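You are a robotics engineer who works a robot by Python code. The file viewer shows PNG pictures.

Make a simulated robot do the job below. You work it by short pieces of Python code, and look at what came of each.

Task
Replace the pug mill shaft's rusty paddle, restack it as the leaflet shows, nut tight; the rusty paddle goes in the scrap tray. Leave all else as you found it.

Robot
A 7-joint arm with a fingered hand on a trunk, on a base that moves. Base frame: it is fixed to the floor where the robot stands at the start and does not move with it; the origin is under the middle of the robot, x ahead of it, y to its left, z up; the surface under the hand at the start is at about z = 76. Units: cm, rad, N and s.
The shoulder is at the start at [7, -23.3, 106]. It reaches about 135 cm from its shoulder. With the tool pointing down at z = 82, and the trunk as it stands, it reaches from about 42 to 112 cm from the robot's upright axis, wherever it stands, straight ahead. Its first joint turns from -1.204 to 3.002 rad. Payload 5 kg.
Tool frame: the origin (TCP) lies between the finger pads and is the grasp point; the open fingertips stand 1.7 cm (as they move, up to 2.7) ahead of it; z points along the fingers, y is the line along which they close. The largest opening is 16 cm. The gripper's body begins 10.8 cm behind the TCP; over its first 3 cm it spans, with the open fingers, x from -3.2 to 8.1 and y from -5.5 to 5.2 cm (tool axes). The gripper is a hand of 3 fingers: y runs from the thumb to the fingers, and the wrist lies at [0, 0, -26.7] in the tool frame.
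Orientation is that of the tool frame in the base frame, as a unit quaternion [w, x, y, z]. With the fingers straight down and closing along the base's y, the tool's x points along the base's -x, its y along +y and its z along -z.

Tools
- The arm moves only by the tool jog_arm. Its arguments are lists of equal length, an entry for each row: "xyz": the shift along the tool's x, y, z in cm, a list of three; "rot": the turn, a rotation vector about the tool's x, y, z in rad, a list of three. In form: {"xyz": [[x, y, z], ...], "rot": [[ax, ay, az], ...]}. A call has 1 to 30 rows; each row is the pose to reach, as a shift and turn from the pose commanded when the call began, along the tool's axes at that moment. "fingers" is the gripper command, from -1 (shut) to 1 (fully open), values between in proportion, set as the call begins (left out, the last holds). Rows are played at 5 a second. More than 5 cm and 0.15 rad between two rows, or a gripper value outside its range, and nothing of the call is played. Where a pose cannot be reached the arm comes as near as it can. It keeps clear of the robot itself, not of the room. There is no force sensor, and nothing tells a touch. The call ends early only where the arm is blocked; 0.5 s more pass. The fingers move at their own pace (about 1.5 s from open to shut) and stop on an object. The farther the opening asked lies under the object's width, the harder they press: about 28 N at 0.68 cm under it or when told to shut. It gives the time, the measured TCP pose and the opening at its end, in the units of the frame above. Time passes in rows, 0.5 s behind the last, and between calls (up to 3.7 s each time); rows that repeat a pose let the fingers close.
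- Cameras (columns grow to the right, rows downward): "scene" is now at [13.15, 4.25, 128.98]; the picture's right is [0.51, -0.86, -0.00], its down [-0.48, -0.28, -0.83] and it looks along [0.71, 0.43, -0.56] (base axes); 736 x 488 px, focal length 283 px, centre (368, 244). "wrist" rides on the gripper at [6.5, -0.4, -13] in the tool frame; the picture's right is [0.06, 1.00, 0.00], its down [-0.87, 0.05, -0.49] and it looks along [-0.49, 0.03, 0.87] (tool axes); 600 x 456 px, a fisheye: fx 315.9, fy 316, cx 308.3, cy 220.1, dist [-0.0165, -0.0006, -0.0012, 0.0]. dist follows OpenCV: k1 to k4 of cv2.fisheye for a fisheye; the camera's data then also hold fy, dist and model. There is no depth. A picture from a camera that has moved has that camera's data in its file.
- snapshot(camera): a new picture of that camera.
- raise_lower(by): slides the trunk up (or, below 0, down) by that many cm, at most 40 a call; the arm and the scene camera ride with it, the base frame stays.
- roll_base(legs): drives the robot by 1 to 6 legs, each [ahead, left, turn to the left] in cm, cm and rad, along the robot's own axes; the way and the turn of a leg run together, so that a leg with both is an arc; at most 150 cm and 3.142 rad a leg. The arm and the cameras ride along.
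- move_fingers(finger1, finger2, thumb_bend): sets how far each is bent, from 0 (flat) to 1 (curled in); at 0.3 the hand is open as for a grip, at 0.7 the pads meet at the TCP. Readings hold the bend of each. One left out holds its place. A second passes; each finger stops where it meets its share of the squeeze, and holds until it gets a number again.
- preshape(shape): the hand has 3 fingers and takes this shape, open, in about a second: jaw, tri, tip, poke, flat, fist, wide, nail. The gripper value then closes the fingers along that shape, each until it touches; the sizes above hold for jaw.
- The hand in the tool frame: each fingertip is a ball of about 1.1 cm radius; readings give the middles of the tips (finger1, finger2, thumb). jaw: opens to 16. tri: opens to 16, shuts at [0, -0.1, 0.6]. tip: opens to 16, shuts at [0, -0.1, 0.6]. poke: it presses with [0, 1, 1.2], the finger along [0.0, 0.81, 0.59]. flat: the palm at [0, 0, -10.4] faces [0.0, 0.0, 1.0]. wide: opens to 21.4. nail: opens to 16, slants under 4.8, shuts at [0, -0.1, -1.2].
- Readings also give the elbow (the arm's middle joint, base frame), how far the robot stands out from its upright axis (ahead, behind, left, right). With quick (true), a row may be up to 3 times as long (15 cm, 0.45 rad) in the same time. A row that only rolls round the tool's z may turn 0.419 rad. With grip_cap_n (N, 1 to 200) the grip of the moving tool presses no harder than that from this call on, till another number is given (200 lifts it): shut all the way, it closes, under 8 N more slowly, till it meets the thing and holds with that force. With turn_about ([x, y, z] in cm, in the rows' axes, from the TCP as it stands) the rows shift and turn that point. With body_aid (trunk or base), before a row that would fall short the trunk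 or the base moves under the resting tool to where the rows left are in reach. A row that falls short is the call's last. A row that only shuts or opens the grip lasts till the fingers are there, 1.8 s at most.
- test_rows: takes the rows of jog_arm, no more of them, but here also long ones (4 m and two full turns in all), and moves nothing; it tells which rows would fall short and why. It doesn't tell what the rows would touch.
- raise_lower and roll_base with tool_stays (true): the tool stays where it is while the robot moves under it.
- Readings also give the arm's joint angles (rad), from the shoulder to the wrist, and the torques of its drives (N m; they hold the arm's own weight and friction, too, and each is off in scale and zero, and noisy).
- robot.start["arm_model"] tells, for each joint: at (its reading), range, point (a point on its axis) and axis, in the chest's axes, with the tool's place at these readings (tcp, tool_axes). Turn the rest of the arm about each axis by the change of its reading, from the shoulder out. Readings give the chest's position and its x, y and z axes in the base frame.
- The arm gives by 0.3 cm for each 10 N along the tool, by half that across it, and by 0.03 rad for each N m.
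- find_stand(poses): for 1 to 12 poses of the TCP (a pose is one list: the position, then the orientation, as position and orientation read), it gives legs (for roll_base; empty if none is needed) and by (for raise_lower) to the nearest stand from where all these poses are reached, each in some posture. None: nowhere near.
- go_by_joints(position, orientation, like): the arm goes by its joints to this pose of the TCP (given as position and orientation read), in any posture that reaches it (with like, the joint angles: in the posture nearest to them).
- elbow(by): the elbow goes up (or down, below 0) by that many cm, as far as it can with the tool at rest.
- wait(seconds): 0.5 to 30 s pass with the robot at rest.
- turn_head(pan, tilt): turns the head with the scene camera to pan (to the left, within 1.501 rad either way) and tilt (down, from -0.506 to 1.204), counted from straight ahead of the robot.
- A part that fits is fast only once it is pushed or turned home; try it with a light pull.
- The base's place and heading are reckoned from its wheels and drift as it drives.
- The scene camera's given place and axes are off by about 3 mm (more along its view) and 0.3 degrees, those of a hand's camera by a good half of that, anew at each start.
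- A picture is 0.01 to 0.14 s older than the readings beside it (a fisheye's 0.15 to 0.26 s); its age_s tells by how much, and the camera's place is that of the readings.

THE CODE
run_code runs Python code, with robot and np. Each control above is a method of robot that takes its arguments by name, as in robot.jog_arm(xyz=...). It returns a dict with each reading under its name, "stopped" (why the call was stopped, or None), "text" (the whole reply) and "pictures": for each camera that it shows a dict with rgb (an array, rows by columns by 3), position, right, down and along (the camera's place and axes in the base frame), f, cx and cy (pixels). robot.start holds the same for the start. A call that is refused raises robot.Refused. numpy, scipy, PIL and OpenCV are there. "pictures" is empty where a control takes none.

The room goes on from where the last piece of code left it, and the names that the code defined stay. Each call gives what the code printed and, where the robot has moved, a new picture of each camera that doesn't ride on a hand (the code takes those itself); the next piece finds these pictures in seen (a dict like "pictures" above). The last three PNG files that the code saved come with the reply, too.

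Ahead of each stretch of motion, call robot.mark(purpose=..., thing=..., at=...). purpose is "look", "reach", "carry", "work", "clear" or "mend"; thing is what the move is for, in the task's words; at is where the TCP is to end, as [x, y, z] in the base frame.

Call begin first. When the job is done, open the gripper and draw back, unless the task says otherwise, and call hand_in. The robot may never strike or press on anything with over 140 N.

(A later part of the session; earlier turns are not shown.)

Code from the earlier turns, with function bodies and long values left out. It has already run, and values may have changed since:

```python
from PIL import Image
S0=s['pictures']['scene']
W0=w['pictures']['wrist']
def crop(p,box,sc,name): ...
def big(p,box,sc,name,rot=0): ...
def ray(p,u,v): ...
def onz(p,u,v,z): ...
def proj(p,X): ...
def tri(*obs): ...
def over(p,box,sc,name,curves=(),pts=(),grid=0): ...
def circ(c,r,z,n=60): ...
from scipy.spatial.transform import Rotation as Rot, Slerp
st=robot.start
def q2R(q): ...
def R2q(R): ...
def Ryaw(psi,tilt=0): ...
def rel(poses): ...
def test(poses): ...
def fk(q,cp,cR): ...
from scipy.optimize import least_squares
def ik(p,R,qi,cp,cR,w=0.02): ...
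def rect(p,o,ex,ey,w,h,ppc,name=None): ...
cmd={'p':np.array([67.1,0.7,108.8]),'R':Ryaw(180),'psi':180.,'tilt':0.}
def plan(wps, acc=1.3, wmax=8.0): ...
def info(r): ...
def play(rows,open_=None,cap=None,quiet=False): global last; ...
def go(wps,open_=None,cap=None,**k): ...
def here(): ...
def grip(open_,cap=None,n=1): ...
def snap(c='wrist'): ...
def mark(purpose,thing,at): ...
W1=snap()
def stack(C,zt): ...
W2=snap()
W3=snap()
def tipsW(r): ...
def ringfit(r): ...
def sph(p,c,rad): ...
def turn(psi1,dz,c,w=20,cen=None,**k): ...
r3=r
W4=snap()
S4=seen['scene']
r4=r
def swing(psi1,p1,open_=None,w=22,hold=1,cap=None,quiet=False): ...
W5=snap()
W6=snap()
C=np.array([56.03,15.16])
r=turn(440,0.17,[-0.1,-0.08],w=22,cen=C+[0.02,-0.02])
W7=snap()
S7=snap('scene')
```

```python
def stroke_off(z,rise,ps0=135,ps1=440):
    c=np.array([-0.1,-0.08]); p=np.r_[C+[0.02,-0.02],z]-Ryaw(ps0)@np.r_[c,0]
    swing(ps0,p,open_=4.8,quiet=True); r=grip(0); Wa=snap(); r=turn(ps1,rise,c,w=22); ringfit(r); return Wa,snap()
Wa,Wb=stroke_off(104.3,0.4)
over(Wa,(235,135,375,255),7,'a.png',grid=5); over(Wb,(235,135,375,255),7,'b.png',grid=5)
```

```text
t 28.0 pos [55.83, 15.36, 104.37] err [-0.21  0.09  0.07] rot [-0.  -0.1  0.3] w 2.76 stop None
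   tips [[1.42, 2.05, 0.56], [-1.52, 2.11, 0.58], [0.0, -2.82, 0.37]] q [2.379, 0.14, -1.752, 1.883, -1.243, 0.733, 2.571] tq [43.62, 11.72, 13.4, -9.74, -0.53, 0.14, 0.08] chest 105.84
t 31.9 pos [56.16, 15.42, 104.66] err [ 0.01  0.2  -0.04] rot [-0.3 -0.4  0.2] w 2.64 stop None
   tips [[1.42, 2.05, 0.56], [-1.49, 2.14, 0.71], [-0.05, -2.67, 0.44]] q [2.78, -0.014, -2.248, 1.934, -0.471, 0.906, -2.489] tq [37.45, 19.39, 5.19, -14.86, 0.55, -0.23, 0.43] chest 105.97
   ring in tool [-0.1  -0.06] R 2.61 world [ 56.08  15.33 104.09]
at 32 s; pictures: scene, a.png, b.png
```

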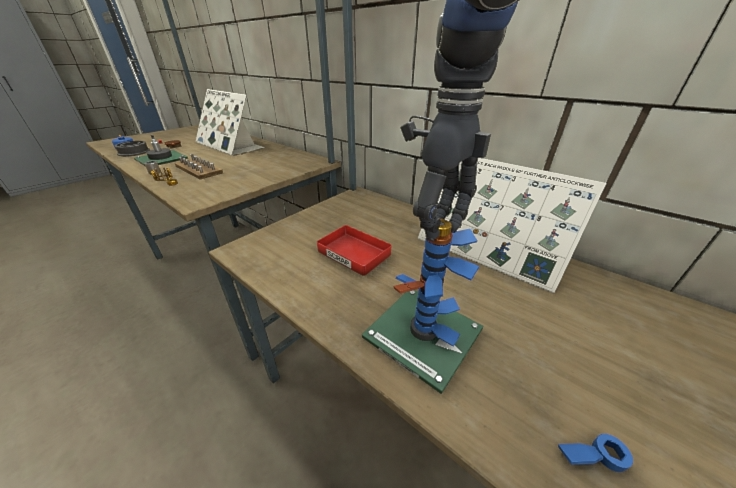

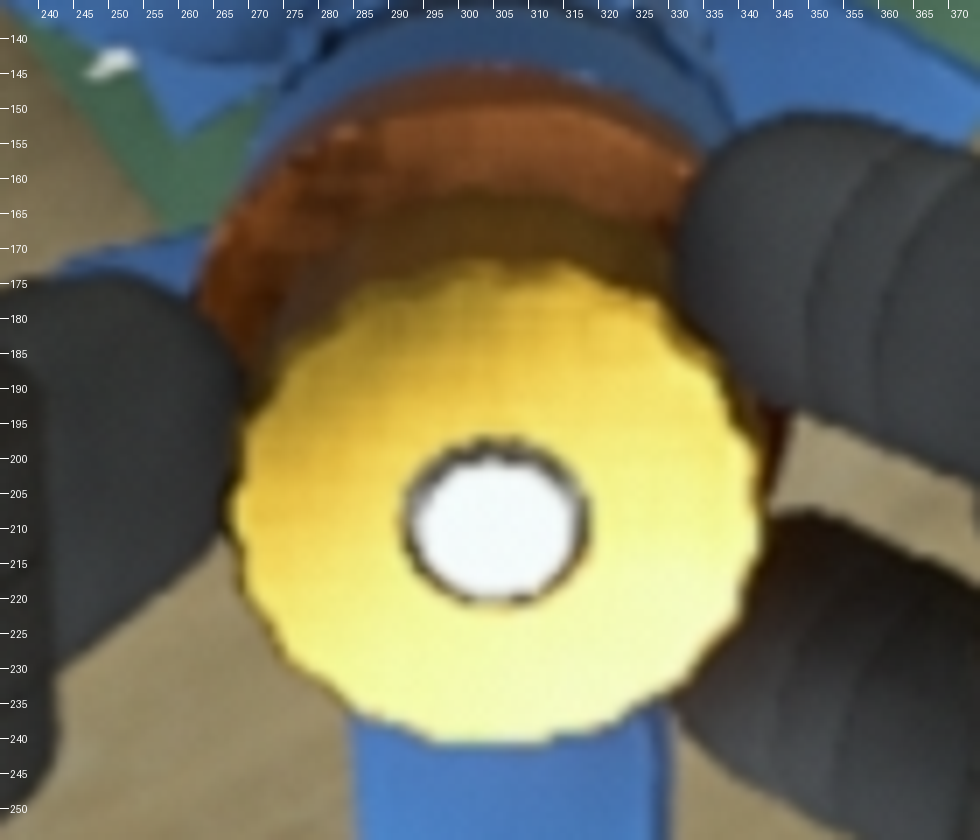

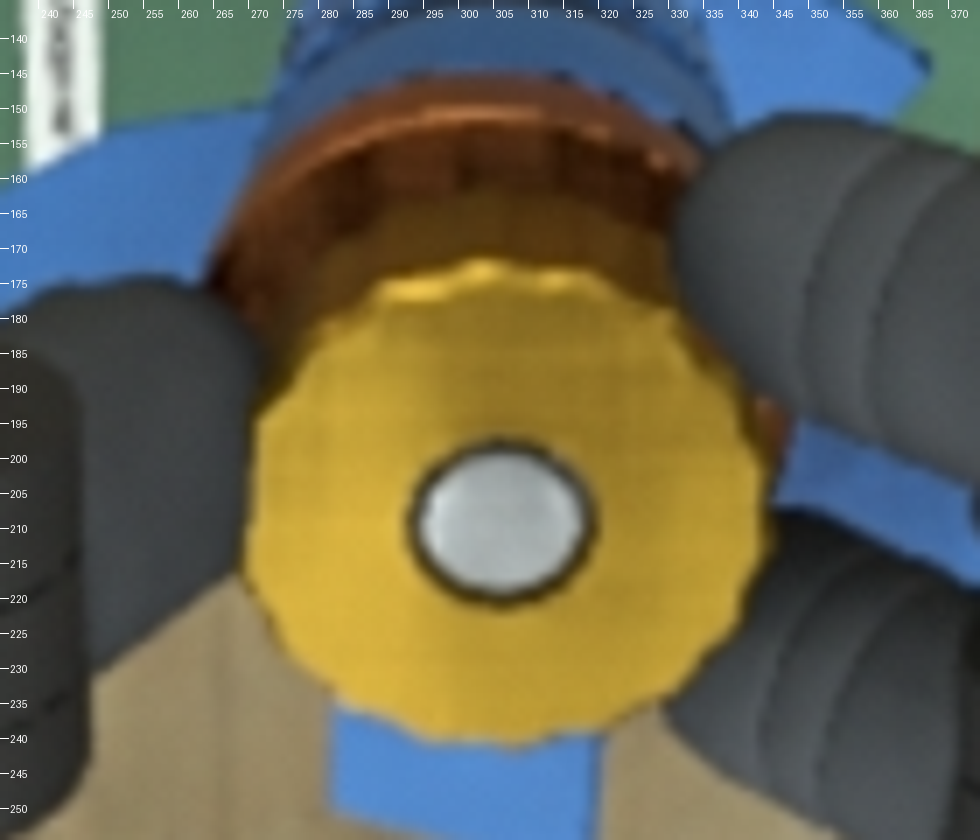

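```python
Wa,Wb=stroke_off(104.4,0.45)
def pair(Wa,Wb,name='a.png',box=(245,140,365,250),sc=6):
    a=over(Wa,box,sc,'t.png',grid=5); b=over(Wb,box,sc,'t.png',grid=5); im=Image.new('RGB',(a.width*2,a.height)); im.paste(a,(0,0)); im.paste(b,(a.width,0)); im.save(name)
    import os; os.remove('t.png')
pair(Wa,Wb)
over(snap('scene'),(410,200,470,260),12,'c.png',grid=5)
```

```text
t 38.3 pos [55.99, 15.26, 104.47] err [-0.05 -0.01  0.07] rot [-0.1 -0.1  0.2] w 2.7 stop None
   tips [[1.47, 1.91, 0.73], [-1.48, 2.32, 0.56], [-0.04, -2.86, 0.47]] q [2.377, 0.141, -1.749, 1.88, -1.246, 0.737, 2.571] tq [43.79, 10.66, 13.16, -9.89, -0.17, -0.05, 0.06] chest 105.79
t 42.1 pos [56.05, 15.33, 104.77] err [-0.1   0.11 -0.08] rot [ 0.1 -0.7  0.3] w 2.4 stop None
   tips [[1.47, 1.91, 0.73], [-1.46, 2.05, 0.71], [-0.03, -2.63, 0.47]] q [2.786, -0.012, -2.251, 1.939, -0.459, 0.899, -2.482] tq [34.77, 21.19, 5.73, -12.84, -0.57, 0.81, 0.03] chest 105.81
   ring in tool [-0.09 -0.09] R 2.54 world [ 55.95  15.25 104.13]
at 42 s; pictures: scene, a.png, c.png
```

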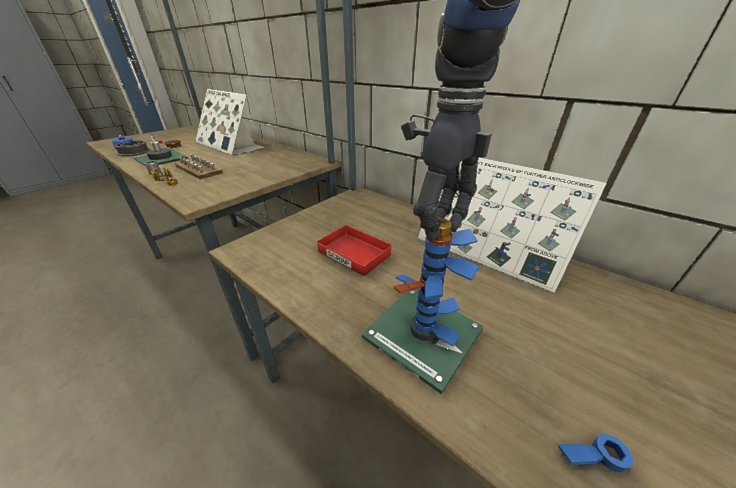

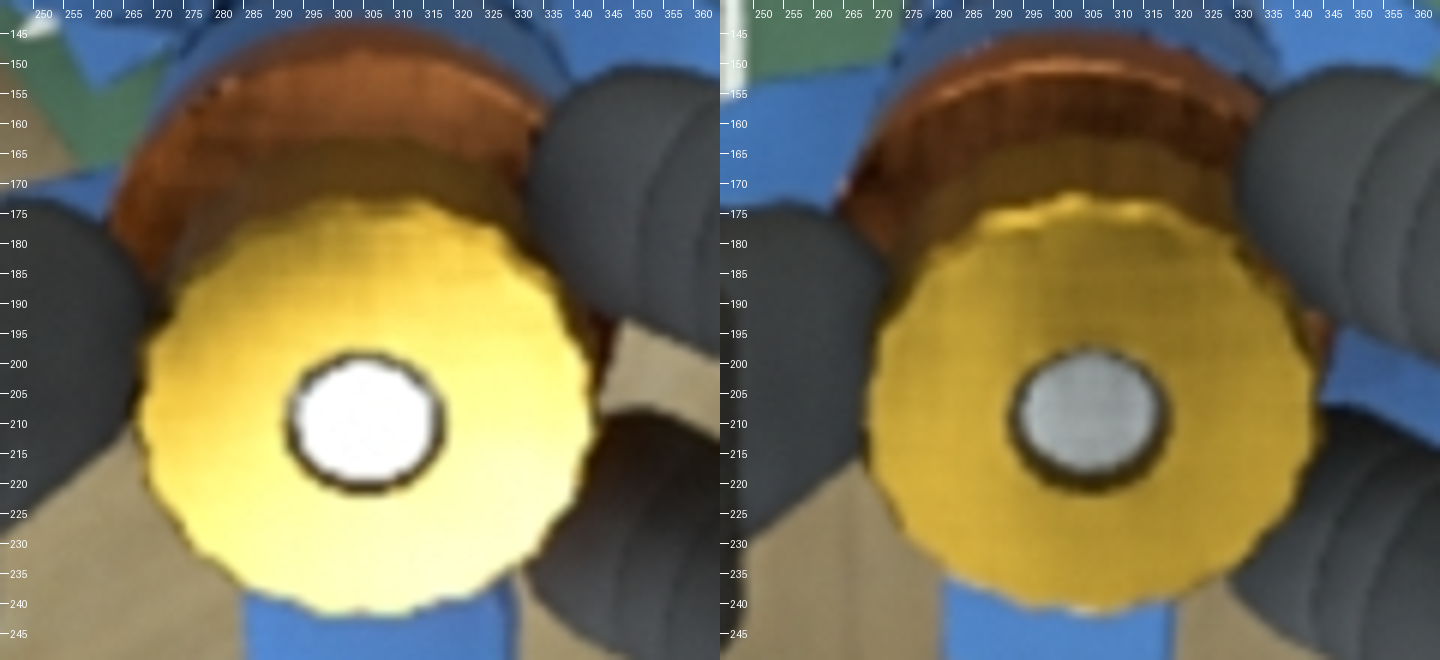

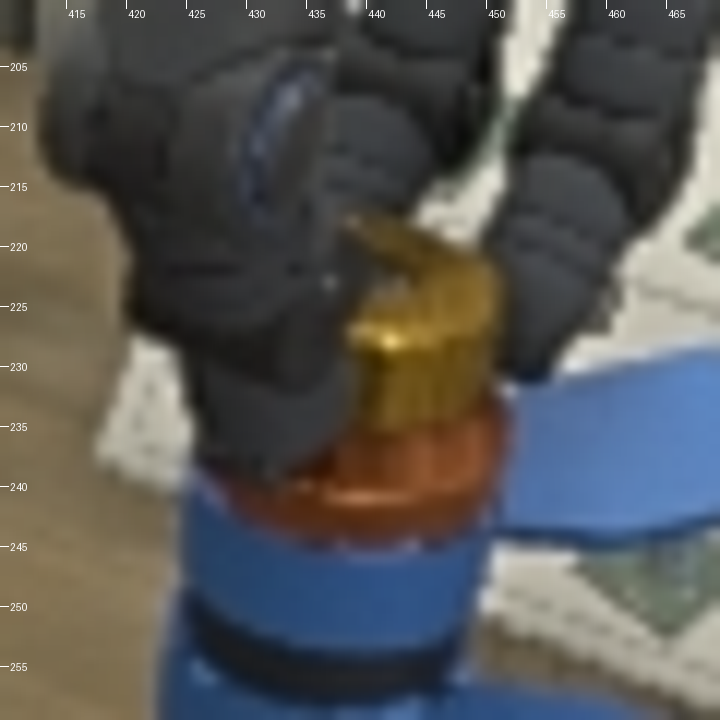

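```python
TURNED=330+305*3
Wa,Wb=stroke_off(104.55,0.47,120,450); TURNED+=330
pair(Wa,Wb)
over(snap('scene'),(410,200,470,260),12,'c.png',grid=5)
```

```text
t 48.8 pos [55.98, 15.3, 104.56] err [-0.09  0.03  0.01] rot [0.  0.  0.4] w 2.83 stop None
   tips [[1.54, 1.97, 0.61], [-1.47, 2.11, 0.61], [-0.05, -2.8, 0.35]] q [2.381, 0.141, -1.756, 1.88, -1.239, 0.74, 2.829] tq [43.78, 11.81, 14.26, -9.2, -0.24, -0.3, 0.34] chest 105.99
t 52.9 pos [55.95, 15.33, 105.19] err [-0.18  0.09  0.17] rot [ 0.2 -0.1  0.2] w 2.65 stop None
   tips [[1.6, 1.92, 0.63], [-1.47, 2.11, 0.61], [-0.04, -2.68, 0.45]] q [2.829, -0.047, -2.316, 1.936, -0.333, 0.929, -2.609] tq [34.21, 19.04, 3.24, -13.32, -0.2, -0.01, 0.35] chest 105.94
   ring in tool [-0.06 -0.08] R 2.6 world [ 55.87  15.27 104.63]
at 53 s; pictures: scene, a.png, c.png
```

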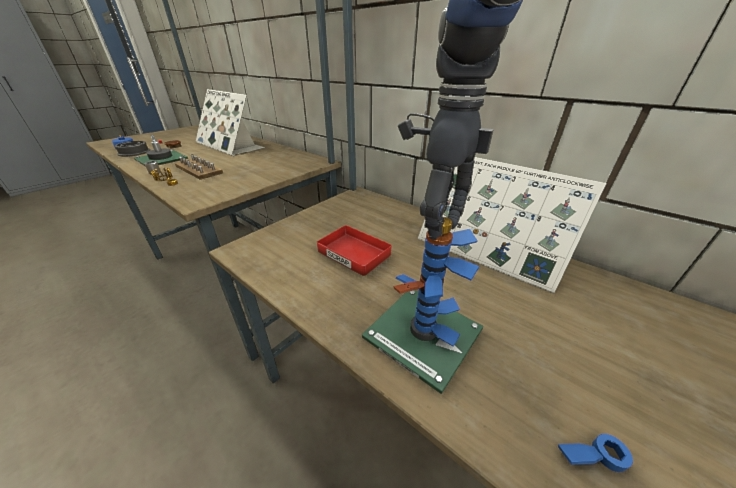

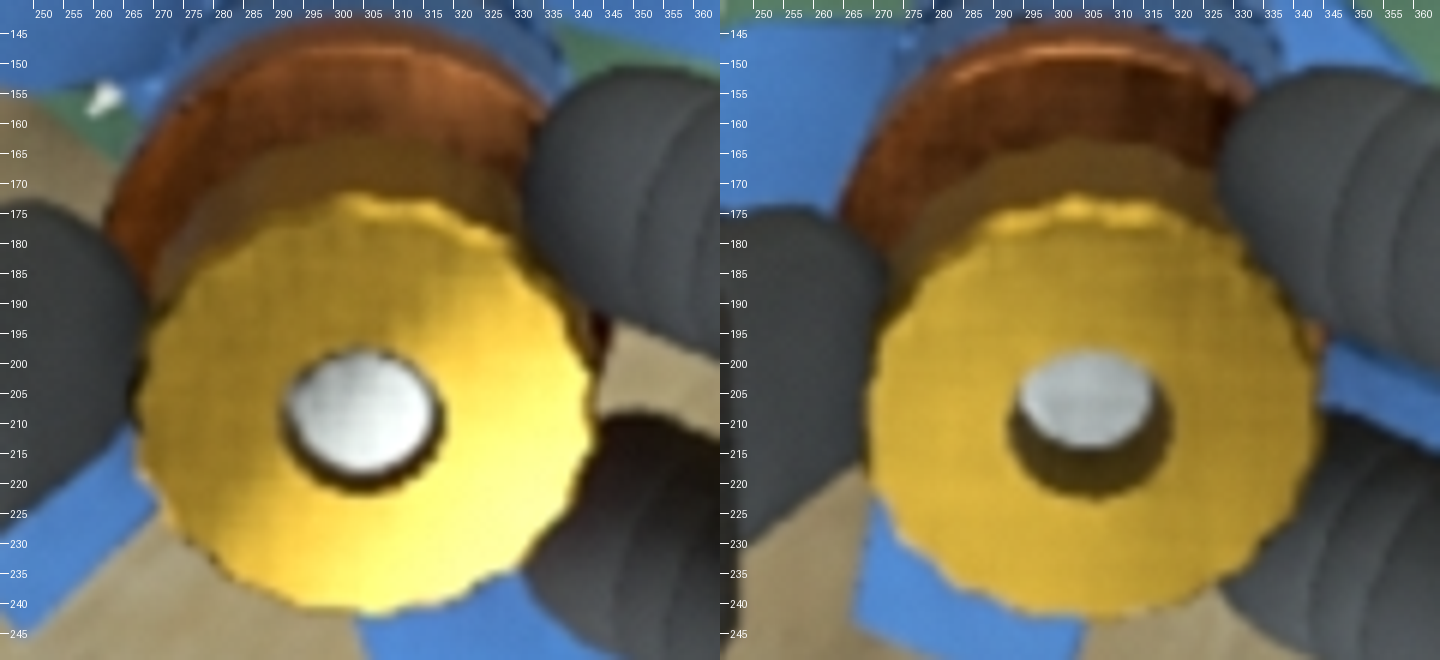

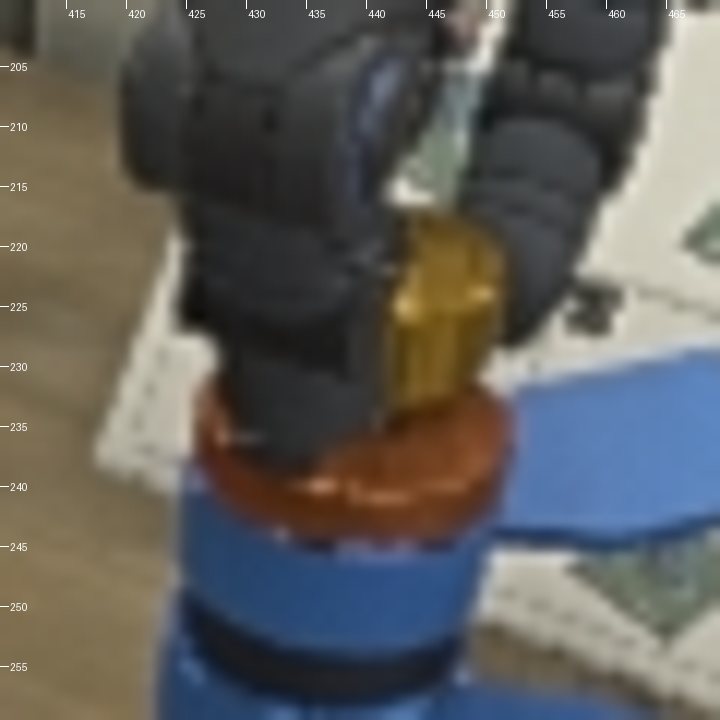

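```python
W8=Wb; r8=last
over(W4,(230,260,300,330),12,'a.png',grid=5)
over(W8,(230,260,300,330),12,'b.png',grid=5)
over(S0,(550,420,640,480),12,'c.png',grid=5)
def camtool(W,r):
    R=q2R(r['orientation']); return R.T@(W['position']-np.array(r['position'])), R.T@np.stack([W['right'],W['down'],W['along']],1)
print(camtool(W8,r8)); print(camtool(W4,r4))
```

```text
(array([  6.59592896,  -0.24302379, -12.99250017]), array([[ 0.06507464, -0.86858334, -0.49128902],
       [ 0.99788717,  0.05733398,  0.03088292],
       [ 0.00149343, -0.49230737,  0.87046889]]))
(array([  6.56895389,  -0.37704897, -13.05042447]), array([[ 6.30056771e-02, -8.69735733e-01, -4.89468456e-01],
       [ 9.97967437e-01,  5.45284193e-02,  3.16688791e-02],
       [-9.04813812e-04, -4.90544949e-01,  8.71448480e-01]]))
at 53 s; pictures: a.png, b.png, c.png
```

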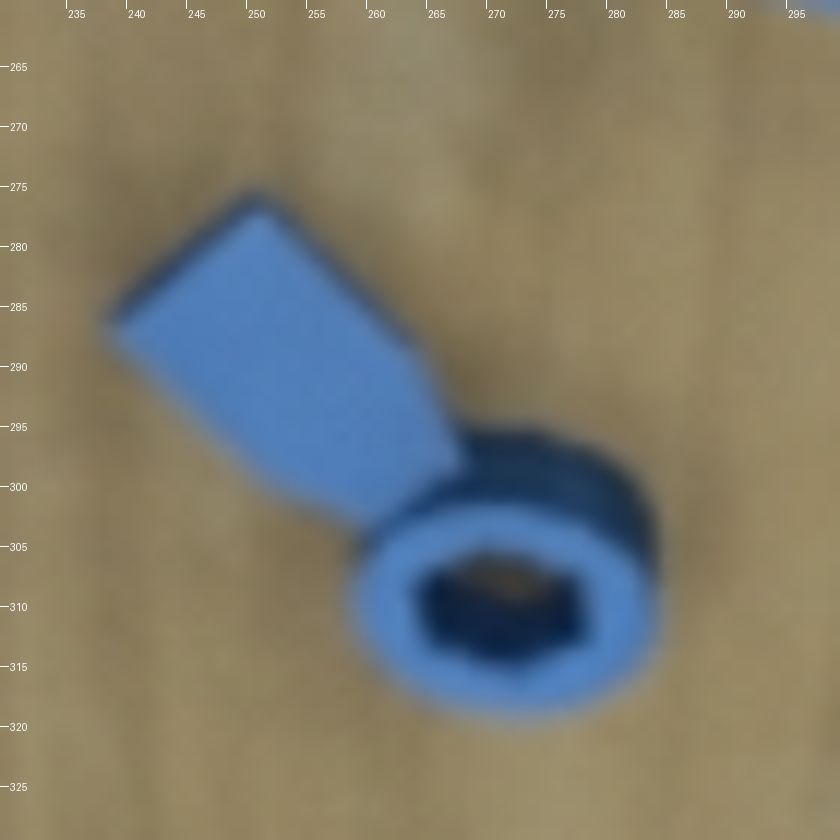

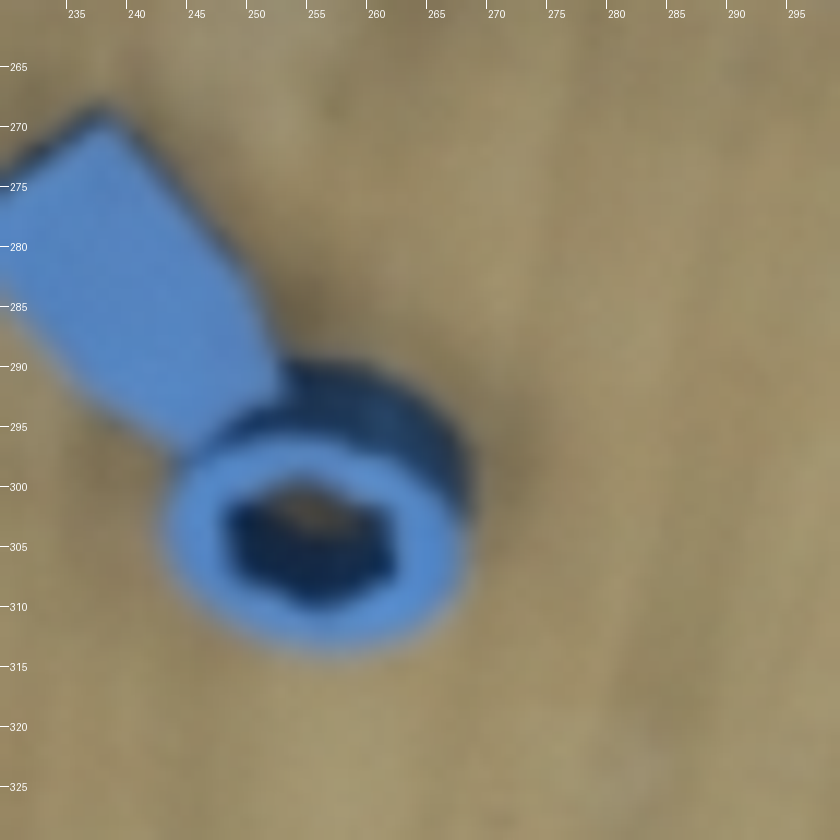

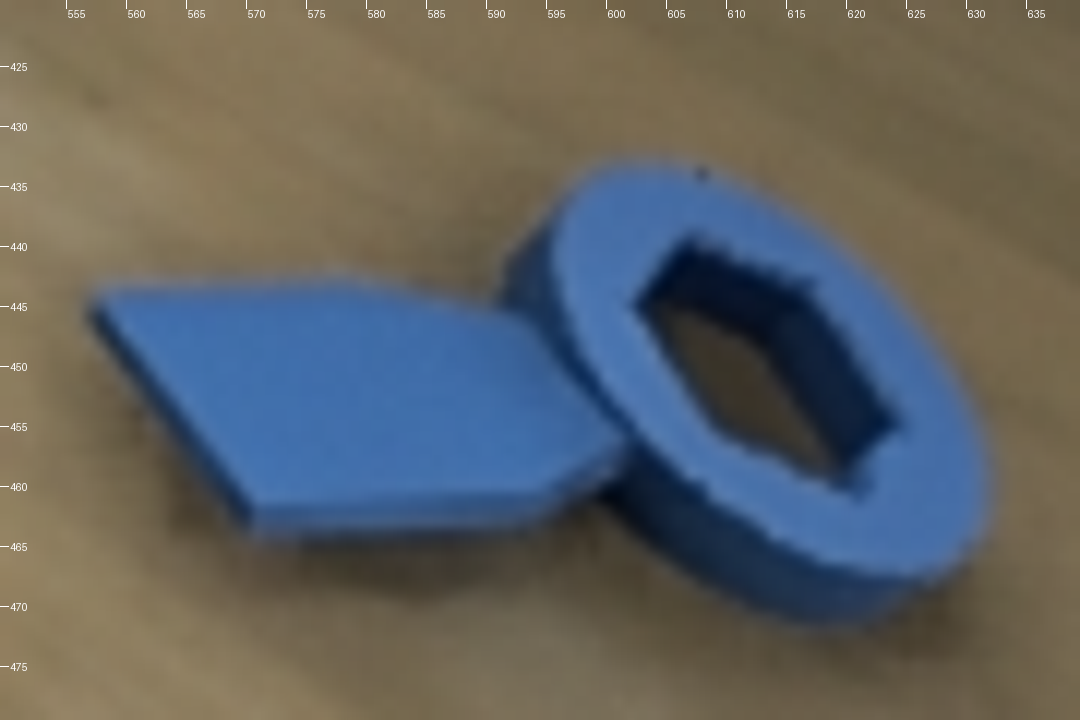

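```python
print(tri((S0,613.3,449.7),(W4,271.4,310.3)),tri((S0,613.3,449.7),(W8,255.6,304.7)))
# bolts in all wrist pictures
def blob(W,X,rad=7):
    u,v=proj(W,X)[0]
    if not(rad+1<u<599-rad and rad+1<v<455-rad): return None
    for it in range(3):
        u0,v0=int(round(u)),int(round(v)); 
        if min(u0,v0)<rad: return None
        p=W['rgb'][v0-rad:v0+rad+1,u0-rad:u0+rad+1].astype(float).min(2); m=np.clip(p-120,0,40)
        if m.sum()<400: return None
        yy,xx=np.mgrid[-rad:rad+1,-rad:rad+1]; u=u0+(m*xx).sum()/m.sum(); v=v0+(m*yy).sum()/m.sum()
    return u,v,m.sum()/40
B=[[62.8,5.6,77],[65.6,22.3,77],[48.9,25.15,77],[46.0,8.4,77]]
for n,W in dict(W0=W0,W1=W1,W2=W2,W3=W3,W4=W4,W5=W5,W7=W7,W8=W8).items():
    print(n,[None if (b:=blob(W,X)) is None else (np.round(b,1).tolist(),onz(W,b[0],b[1],77).round(2).tolist()) for X in B])
```

```text
(array([ 49.39487359, -19.31115659,  77.09203289]), [0.34, 0.34]) (array([ 48.87194247, -18.88681367,  77.54124186]), [0.1, 0.1])
W0 [([344.0, 77.0, 55.5], [62.97, 5.49, 77.0]), ([450.3, 111.5, 42.1], [65.81, 22.22, 77.0]), None, None]
W1 [([302.0, 170.2, 168.0], [62.54, 7.34, 77.0]), ([386.0, 117.8, 46.6], [65.64, 22.3, 77.0]), ([316.3, 27.0, 93.8], [48.9, 24.59, 77.0]), ([227.4, 93.2, 55.4], [46.05, 8.8, 77.0])]
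W2 [([312.1, 205.7, 118.9], [63.45, 3.63, 77.0]), ([400.6, 104.6, 62.6], [66.0, 22.18, 77.0]), ([297.6, 19.5, 89.9], [49.2, 24.81, 77.0]), None]
W3 [([308.1, 203.6, 80.2], [62.99, 3.7, 77.0]), ([398.7, 104.2, 60.3], [65.89, 22.21, 77.0]), ([295.7, 19.5, 93.2], [49.08, 24.75, 77.0]), ([225.8, 111.3, 115.6], [46.94, 10.06, 77.0])]
W4 [None, ([380.4, 57.5, 67.0], [65.48, 22.38, 77.0]), ([245.4, 40.6, 75.0], [48.69, 24.59, 77.0]), ([238.4, 149.9, 108.6], [46.98, 10.0, 77.0])]
W5 [None, ([394.6, 131.5, 57.1], [65.97, 22.12, 77.0]), ([328.5, 21.3, 90.3], [49.21, 24.68, 77.0]), ([218.0, 89.9, 57.5], [46.29, 8.37, 77.0])]
W7 [None, ([373.8, 46.0, 67.6], [65.54, 22.82, 77.0]), ([238.7, 47.7, 84.2], [48.67, 24.55, 77.0]), None]
W8 [None, ([387.0, 64.9, 65.4], [65.77, 22.27, 77.0]), ([256.4, 35.6, 84.8], [48.97, 24.82, 77.0]), None]
at 53 s; pictures: none, as the robot has not moved
```

```python
PL=dict(nut=(76,4),washer=(77,-6),S7=(68,-6),S6=(59,-6),S5=(50.5,-5),P8=(78,-16),P7=(69,-17),P6=(60,-17))
print(test([([76,4,100],Ryaw(400)),([76,4,77.3],Ryaw(380))])['text'])
mark('carry','nut',[76,4,77.4])
p=cmd['p']
r=go([([p[0],p[1],107.2],450,0,0,1.2)])
W9=snap(); r9=r
over(W9,(235,115,375,255),7,'a.png',grid=5)
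over(snap('scene'),(410,190,470,260),12,'c.png',grid=5)
```

```text
every row is in reach
fingertips at the last pose, as now bent (base frame): [[78.0, 2.8, 76.9], [75.3, 1.6, 76.9], [75.1, 6.6, 77.1]]
t 54.0 pos [56.11, 15.38, 107.24] err [-0.02  0.14  0.04] rot [ 0.2 -0.  -0.2] w 2.67 stop None
   tips [[1.47, 1.76, 0.59], [-1.47, 2.11, 0.61], [-0.05, -2.58, 0.44]] q [2.806, -0.007, -2.253, 1.909, -0.456, 0.958, -2.663] tq [32.18, 18.75, 3.27, -13.33, -0.43, -0.04, 0.28] chest 105.96
at 54 s; pictures: scene, a.png, c.png
```

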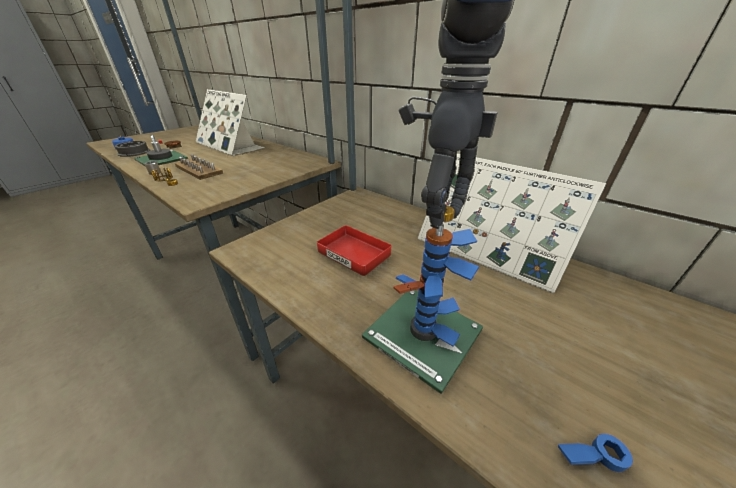

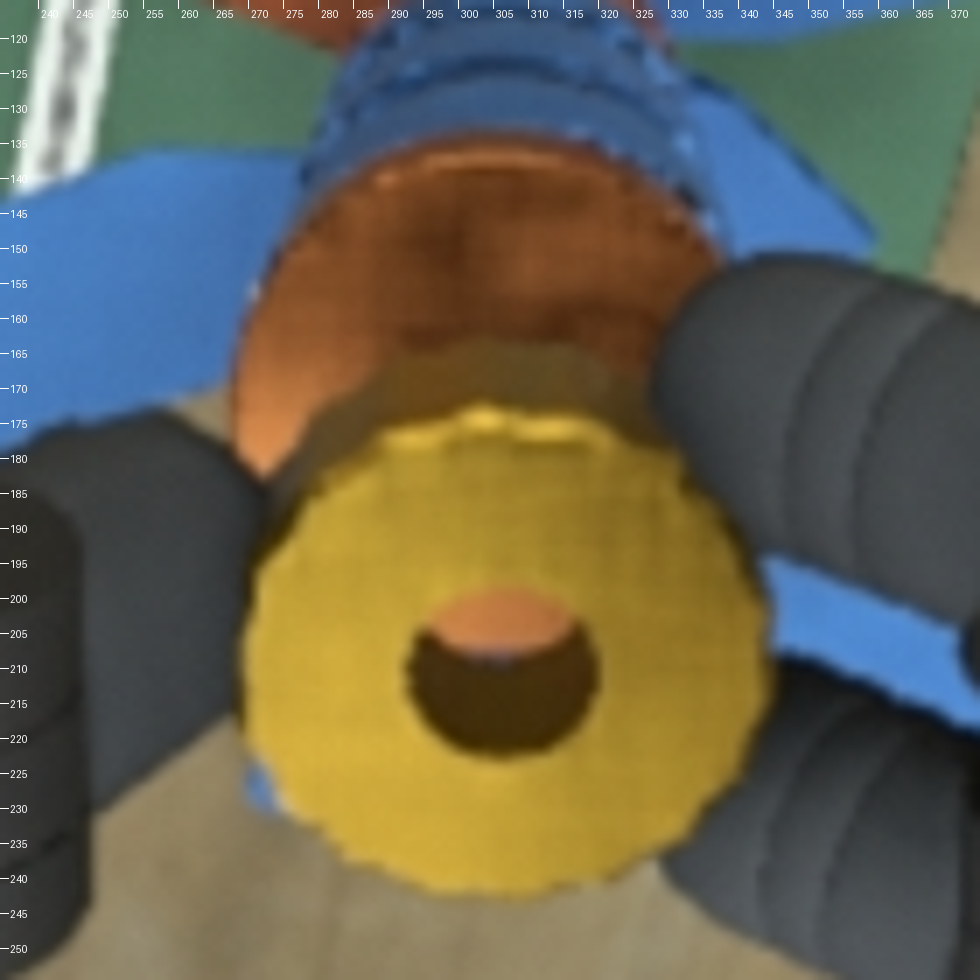

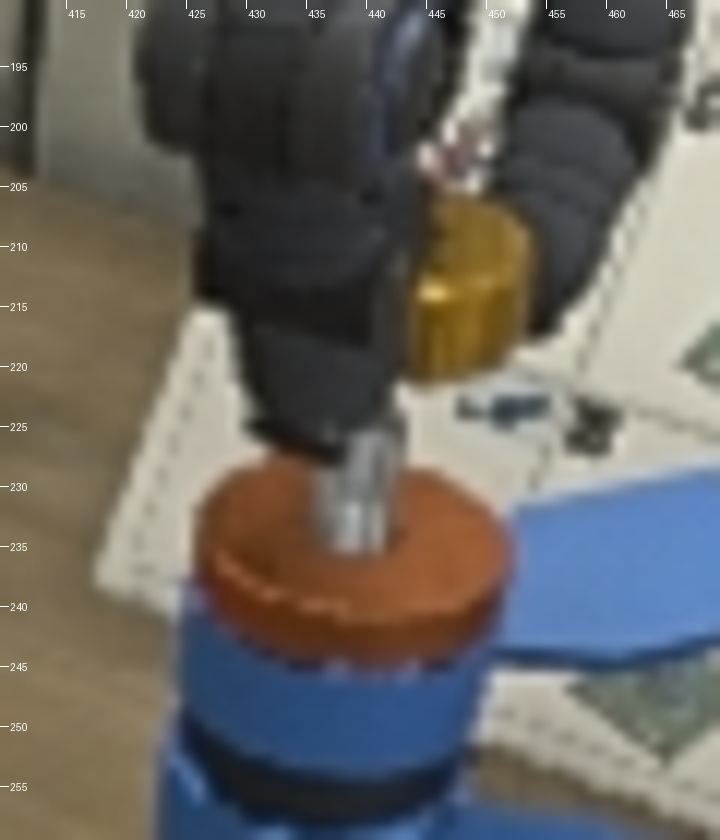

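```python
r=go([([57,15,109],448,0,1,3),([76,4,106],415,0,12,4.5),([76,4,78.0],375,0,0,4.5)])
W10=snap(); r10=r; big(W10,(0,0,600,456),2,'a.png')
```

```text
t 57.3 pos [76.03, 4.0, 78.02] err [0.03 0.   0.02] rot [-0.1  0.1  0.1] w 2.63 stop None
   tips [[1.47, 1.76, 0.59], [-1.47, 2.11, 0.61], [-0.05, -2.58, 0.44]] q [2.152, 0.148, -2.246, 1.735, -0.92, 0.476, -1.861] tq [58.64, 4.7, 13.94, -6.77, -0.19, -0.18, 0.06] chest 106.04
at 57 s; pictures: scene, a.png
```

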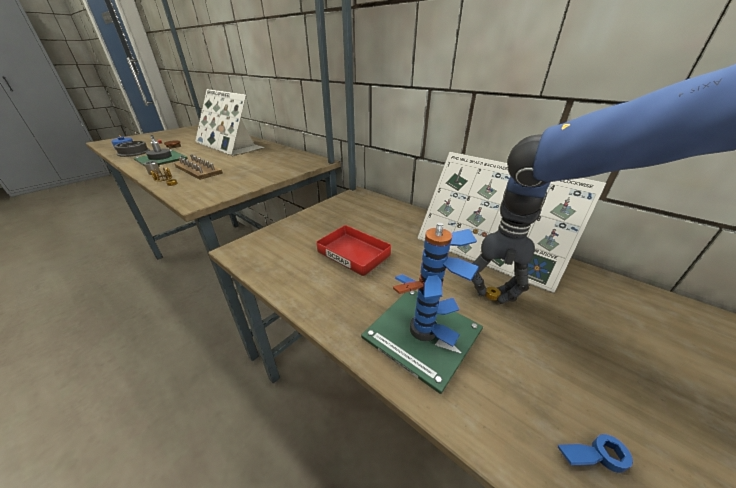

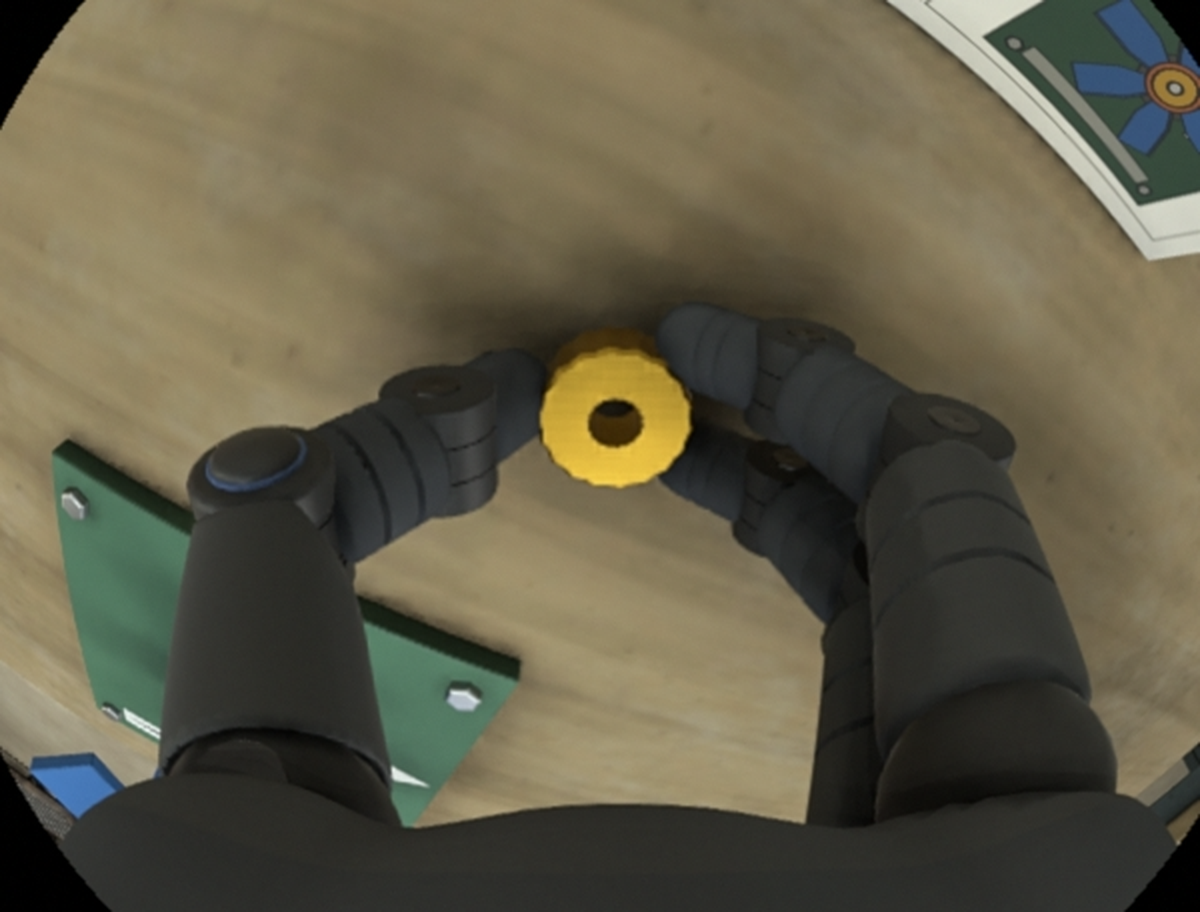

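```python
h=lambda u,v:(u/2-.5,v/2-.5)
A_,e=tri((W10,*h(462,699)),(W0,344,77)); print(A_,e)
B_,e=tri((W10,*h(72,505)),(W0,450.3,111.5),(W1,386,117.8),(W3,398.7,104.2),(W8,387,64.9)); print(B_,e)
K_,e=tri((W10,*h(519,678)),(W0,320+56/5-.5,418/5-.5)); print(K_,e)
o,d=ray(W10,*h(520,660)); t=((K_[:2]-o[:2])@d[:2])/(d[:2]@d[:2]); print('bottom',o+t*d)
K2,e=tri((W10,*h(53,454)),(W1,*h(798,240))); print(K2,e)
o,d=ray(W10,*h(70,438)); t=((K2[:2]-o[:2])@d[:2])/(d[:2]@d[:2]); print('bottom',o+t*d)
print(tri((W10,*h(1148,260)),(W0,*h(474,427)),(W1,*h(653,604))))
```

```text
[62.93745528  5.53488143 77.52642658] [0.1, 0.1]
[65.67893806 22.21653821 77.39929169] [0.1, 0.2, 0.17, 0.08, 0.06]
[64.03110893  3.78277399 76.76801148] [0.05, 0.05]
bottom [64.01799081  3.8844477  75.91022563]
[67.19726314 23.56418947 76.8898152 ] [0.01, 0.01]
bottom [67.21414389 23.57868492 75.71535445]
(array([85.55464733, -9.94793148, 76.47293331]), [0.03, 0.1, 0.07])
at 57 s; pictures: none, as the robot has not moved
```

```python
r=go([([76,4,77.35],375,0,0,0.5)])
W11=snap(); pair(W10,W11)
```

```text
t 57.8 pos [76.07, 4.08, 77.84] err [0.07 0.08 0.49] rot [-0.2 -0.   0.1] w 2.63 stop None
   tips [[1.49, 1.92, 0.57], [-1.47, 2.11, 0.61], [-0.05, -2.58, 0.44]] q [2.147, 0.147, -2.248, 1.733, -0.918, 0.471, -1.861] tq [52.25, 3.76, 13.38, -5.68, 0.86, -0.24, 0.23] chest 105.99
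at 58 s; pictures: scene, a.png
```

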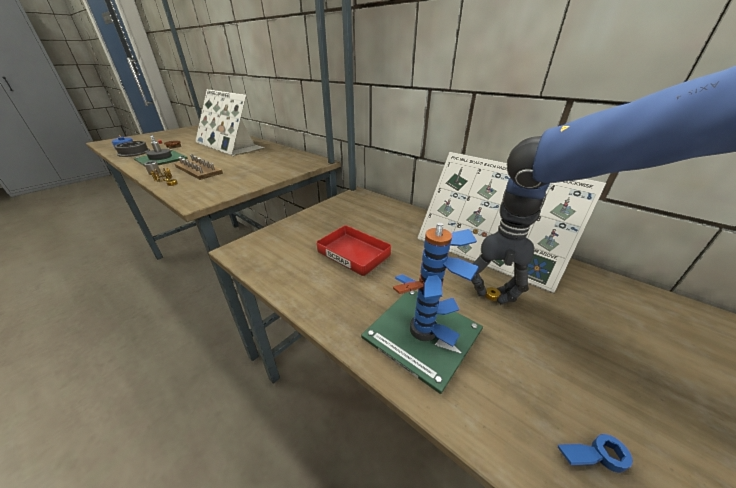

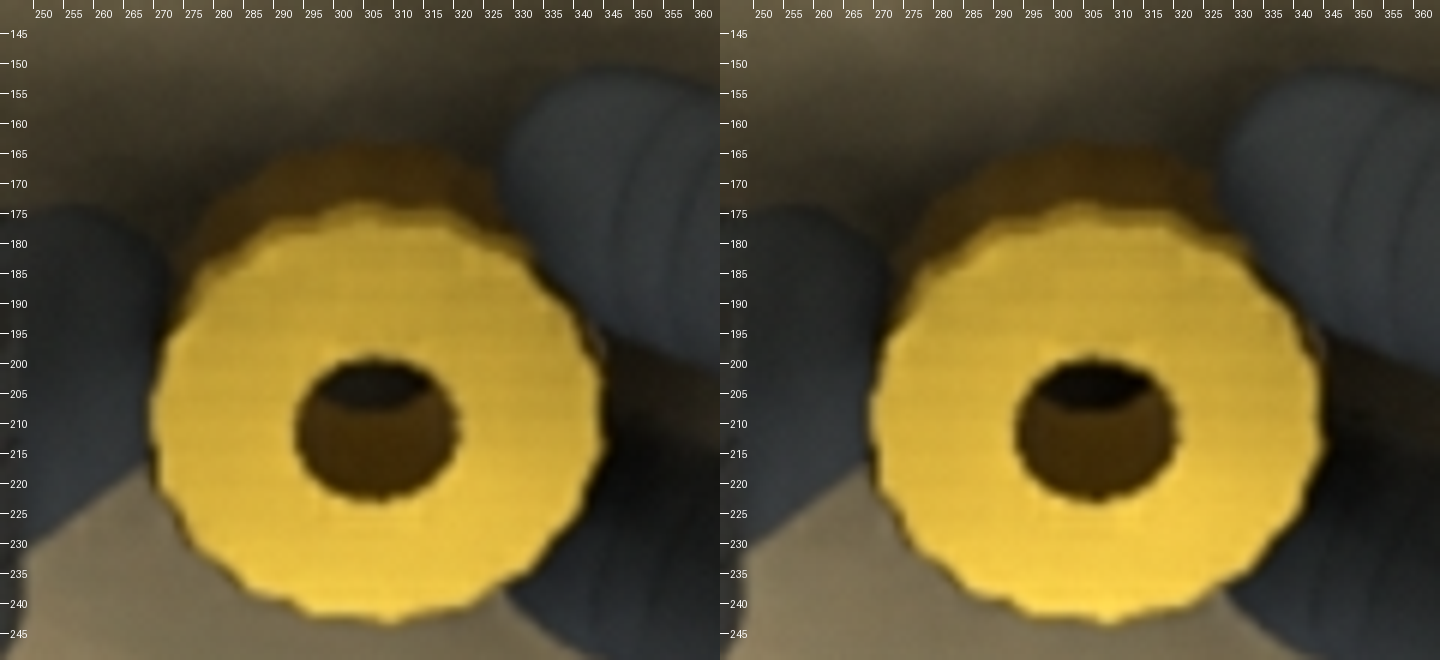

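```python
TZ=76.1; C=np.array([56.0,15.22]); BIAS=np.array([-0.02,0.08,0.06])
def at(xy,z,psi,c=(-0.05,-0.05),tilt=0):
    # commanded TCP that puts tool point c over xy, with measured TCP height z
    return np.r_[xy,z]-Ryaw(psi)@np.r_[c,0]-BIAS
def leave(wps,open_,z=None,hold=2,cap=None):
    h0=here()
    if z is not None: h0[2]=z
    keep=cmd['p'].copy(); cmd['p']=h0[:3].copy(); rows=plan(wps); cmd['p']=keep
    return play([h0]*hold+list(rows),open_,cap)
mark('clear','nut',[76,4,77.9])
r=play([np.r_[76,4,77.88,375,0]]*2,open_=7)
W12=snap()
mark('reach','washer',[56,15.2,103.25])
g=at(C,103.25,330)
r=go([([76,4,108],360,0,12,4.5),([g[0],g[1],110],330,0,3,4.5),(g,330,0,0,2.5)])
W13=snap(); pair(W12,W13,box=(215,120,395,260),sc=4)
```

```text
t 58.7 pos [75.98, 4.1, 78.07] err [-0.02  0.1   0.19] rot [-0.1  0.1  0.2] w 4.14 stop None
   tips [[1.5, 2.83, 0.68], [-1.48, 3.01, 0.72], [0.0, -3.52, 0.39]] q [2.159, 0.143, -2.258, 1.735, -0.906, 0.482, -1.857] tq [56.5, 4.28, 13.18, -7.48, -0.24, -0.26, 0.47] chest 105.83
t 62.5 pos [56.0, 15.04, 103.26] err [-0.04 -0.03  0.07] rot [-0.2 -0.2 -0.1] w 7.01 stop None
   tips [[1.51, 4.54, 0.52], [-1.5, 4.53, 0.58], [0.04, -4.66, 0.4]] q [2.402, 0.138, -1.796, 1.902, -1.182, 0.735, -0.799] tq [42.01, 10.78, 13.34, -9.45, -0.11, -0.11, 0.01] chest 105.92
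at 63 s; pictures: scene, a.png
```

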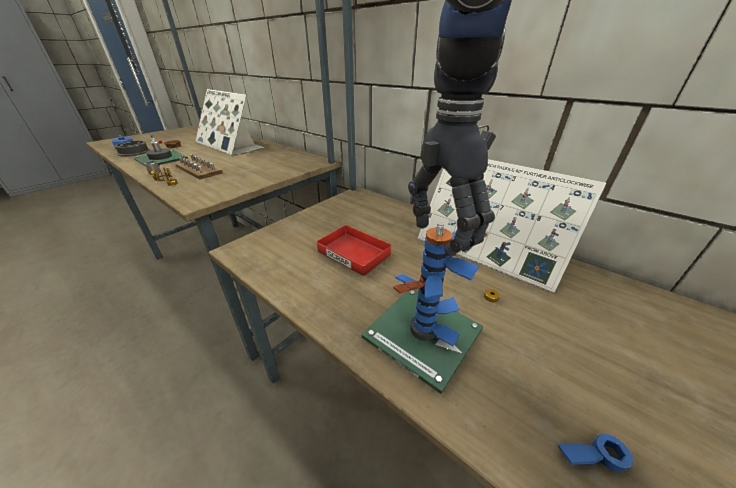

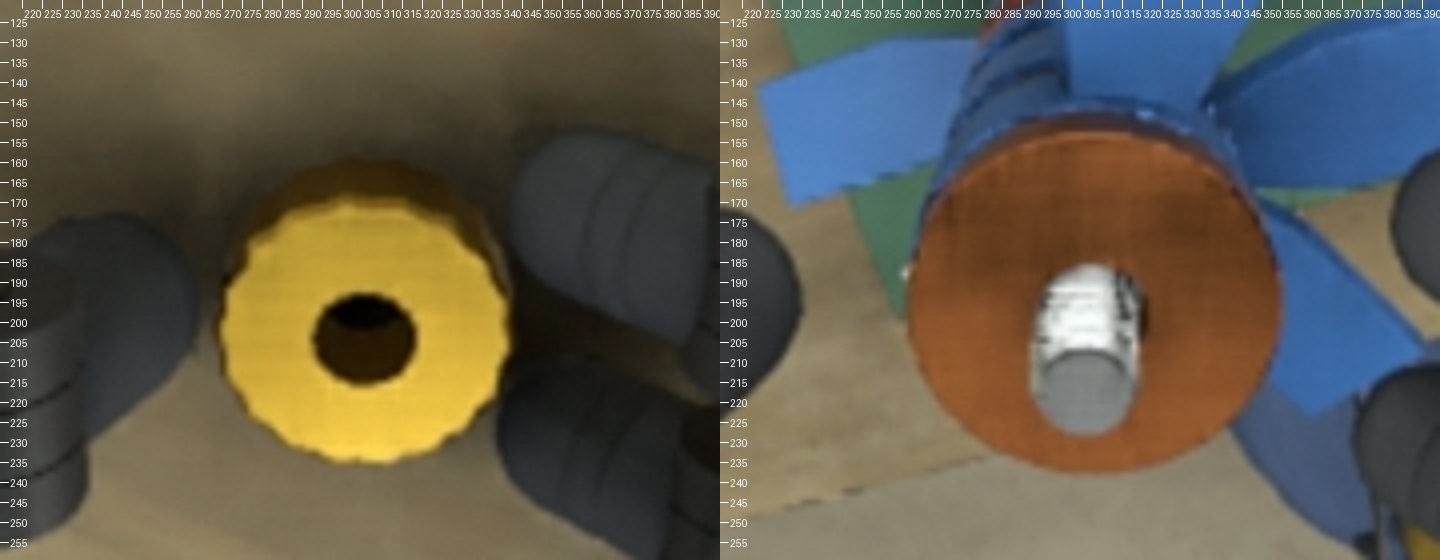

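```python
r13=last
cts=[camtool(W,r_) for W,r_ in ((W8,r8),(W4,r4),(W9,r9),(W10,r10),(W3,r3),(W13,r13),(W0,st))]
CP=np.mean([c[0] for c in cts],0); CR=Rot.from_matrix([c[1] for c in cts]).mean().as_matrix(); print(CP,np.std([c[0] for c in cts],0),CR)
def T(W):  # picture with its camera in tool axes
    d=dict(W); d.update(position=CP,right=CR[:,0],down=CR[:,1],along=CR[:,2]); return d
from scipy.ndimage import map_coordinates, gaussian_filter
def edges(p,X,N,search=5):
    img=gaussian_filter(p['rgb'].astype(float),(0.6,0.6,0)); uv=proj(p,X); n=proj(p,X+0.05*N)-uv
    tg=np.cross(N,[0,0,1.]); t2=proj(p,X+0.05*tg)-uv; t2/=np.linalg.norm(t2,axis=1)[:,None]; nn=np.stack([t2[:,1],-t2[:,0]],1); nn*=np.sign((nn*n).sum(1))[:,None]
    s=np.arange(-search,search+.01,.25); P=uv[:,None]+nn[:,None]*s[None,:,None]
    v=np.stack([map_coordinates(img[...,c],[P[...,1],P[...,0]],order=1,mode='nearest') for c in range(3)],-1)
    g=np.linalg.norm(v[:,4:]-v[:,:-4],axis=2); k=g.argmax(1); return P[np.arange(len(X)),k+2],nn,g.max(1)
def fitc(p,x0,free=(0,1,3),arcs=((0,360),),search=(6,3,2),gmin=8):
    x=np.array(x0,float); a=np.radians(np.concatenate([np.arange(u,v,3.) for u,v in arcs])); N=np.stack([np.cos(a),np.sin(a),0*a],1); free=list(free)
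    for s in search:
        E,nn,g=edges(p,x[:3]+x[3]*N,N,s); ok=g>gmin
        def f(y):
            z=x.copy(); z[free]=y; return ((proj(p,z[:3]+z[3]*N)-E)*nn).sum(1)[ok]
        o=least_squares(f,x[free],loss='cauchy',f_scale=0.5); x[free]=o.x
    return x.round(3),round(float(np.median(abs(o.fun))),2)
x,e=fitc(T(W13),[0,0.05,0.55,2.25],arcs=((60,300),)); print('washer',x,e)
x2,e=fitc(T(W13),[0,0.05,-1.55,0.5],arcs=((80,280),),search=(4,2)); print('stud',x2,e)
x3,e=fitc(T(W12),[-0.1,-0.2,0.5,1.72],arcs=((60,300),)); print('nut table',x3,e)
x4,e=fitc(T(W10),[-0.1,0,-0.2,1.72],arcs=((60,300),)); print('nut held',x4,e)
print(fitc(T(W10),[-0.1,0,-0.2,0.62]),fitc(T(W12),[-0.1,-0.2,0.5,0.62]))
over(T(W13),(245,130,375,250),8,'a.png',curves=[circ(x,x[3],x[2]),(circ(x,x[3],x[2]+1),'lime'),(circ(x2,x2[3],x2[2]),'cyan'),(circ(x,.62,x[2]),'cyan')],grid=5)
```

```text
[  6.50454728  -0.3991295  -13.07427262] [0.06688184 0.13010869 0.05151985] [[ 6.41917254e-02 -8.69073726e-01 -4.90500032e-01]
 [ 9.97937559e-01  5.60138324e-02  3.13540932e-02]
 [ 2.25767961e-04 -4.91501078e-01  8.70876937e-01]]
washer [ 0.03  -0.     0.55   2.268] 0.25
stud [ 0.121 -0.112 -1.55   0.512] 0.23
nut table [-0.283 -0.085  0.5    1.714] 0.26
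nut held [-0.285 -0.015 -0.2    1.725] 0.27
(array([-0.296, -0.016, -0.2  ,  0.631]), 0.24) (array([-0.295, -0.09 ,  0.5  ,  0.621]), 0.25)
at 63 s; pictures: a.png
```

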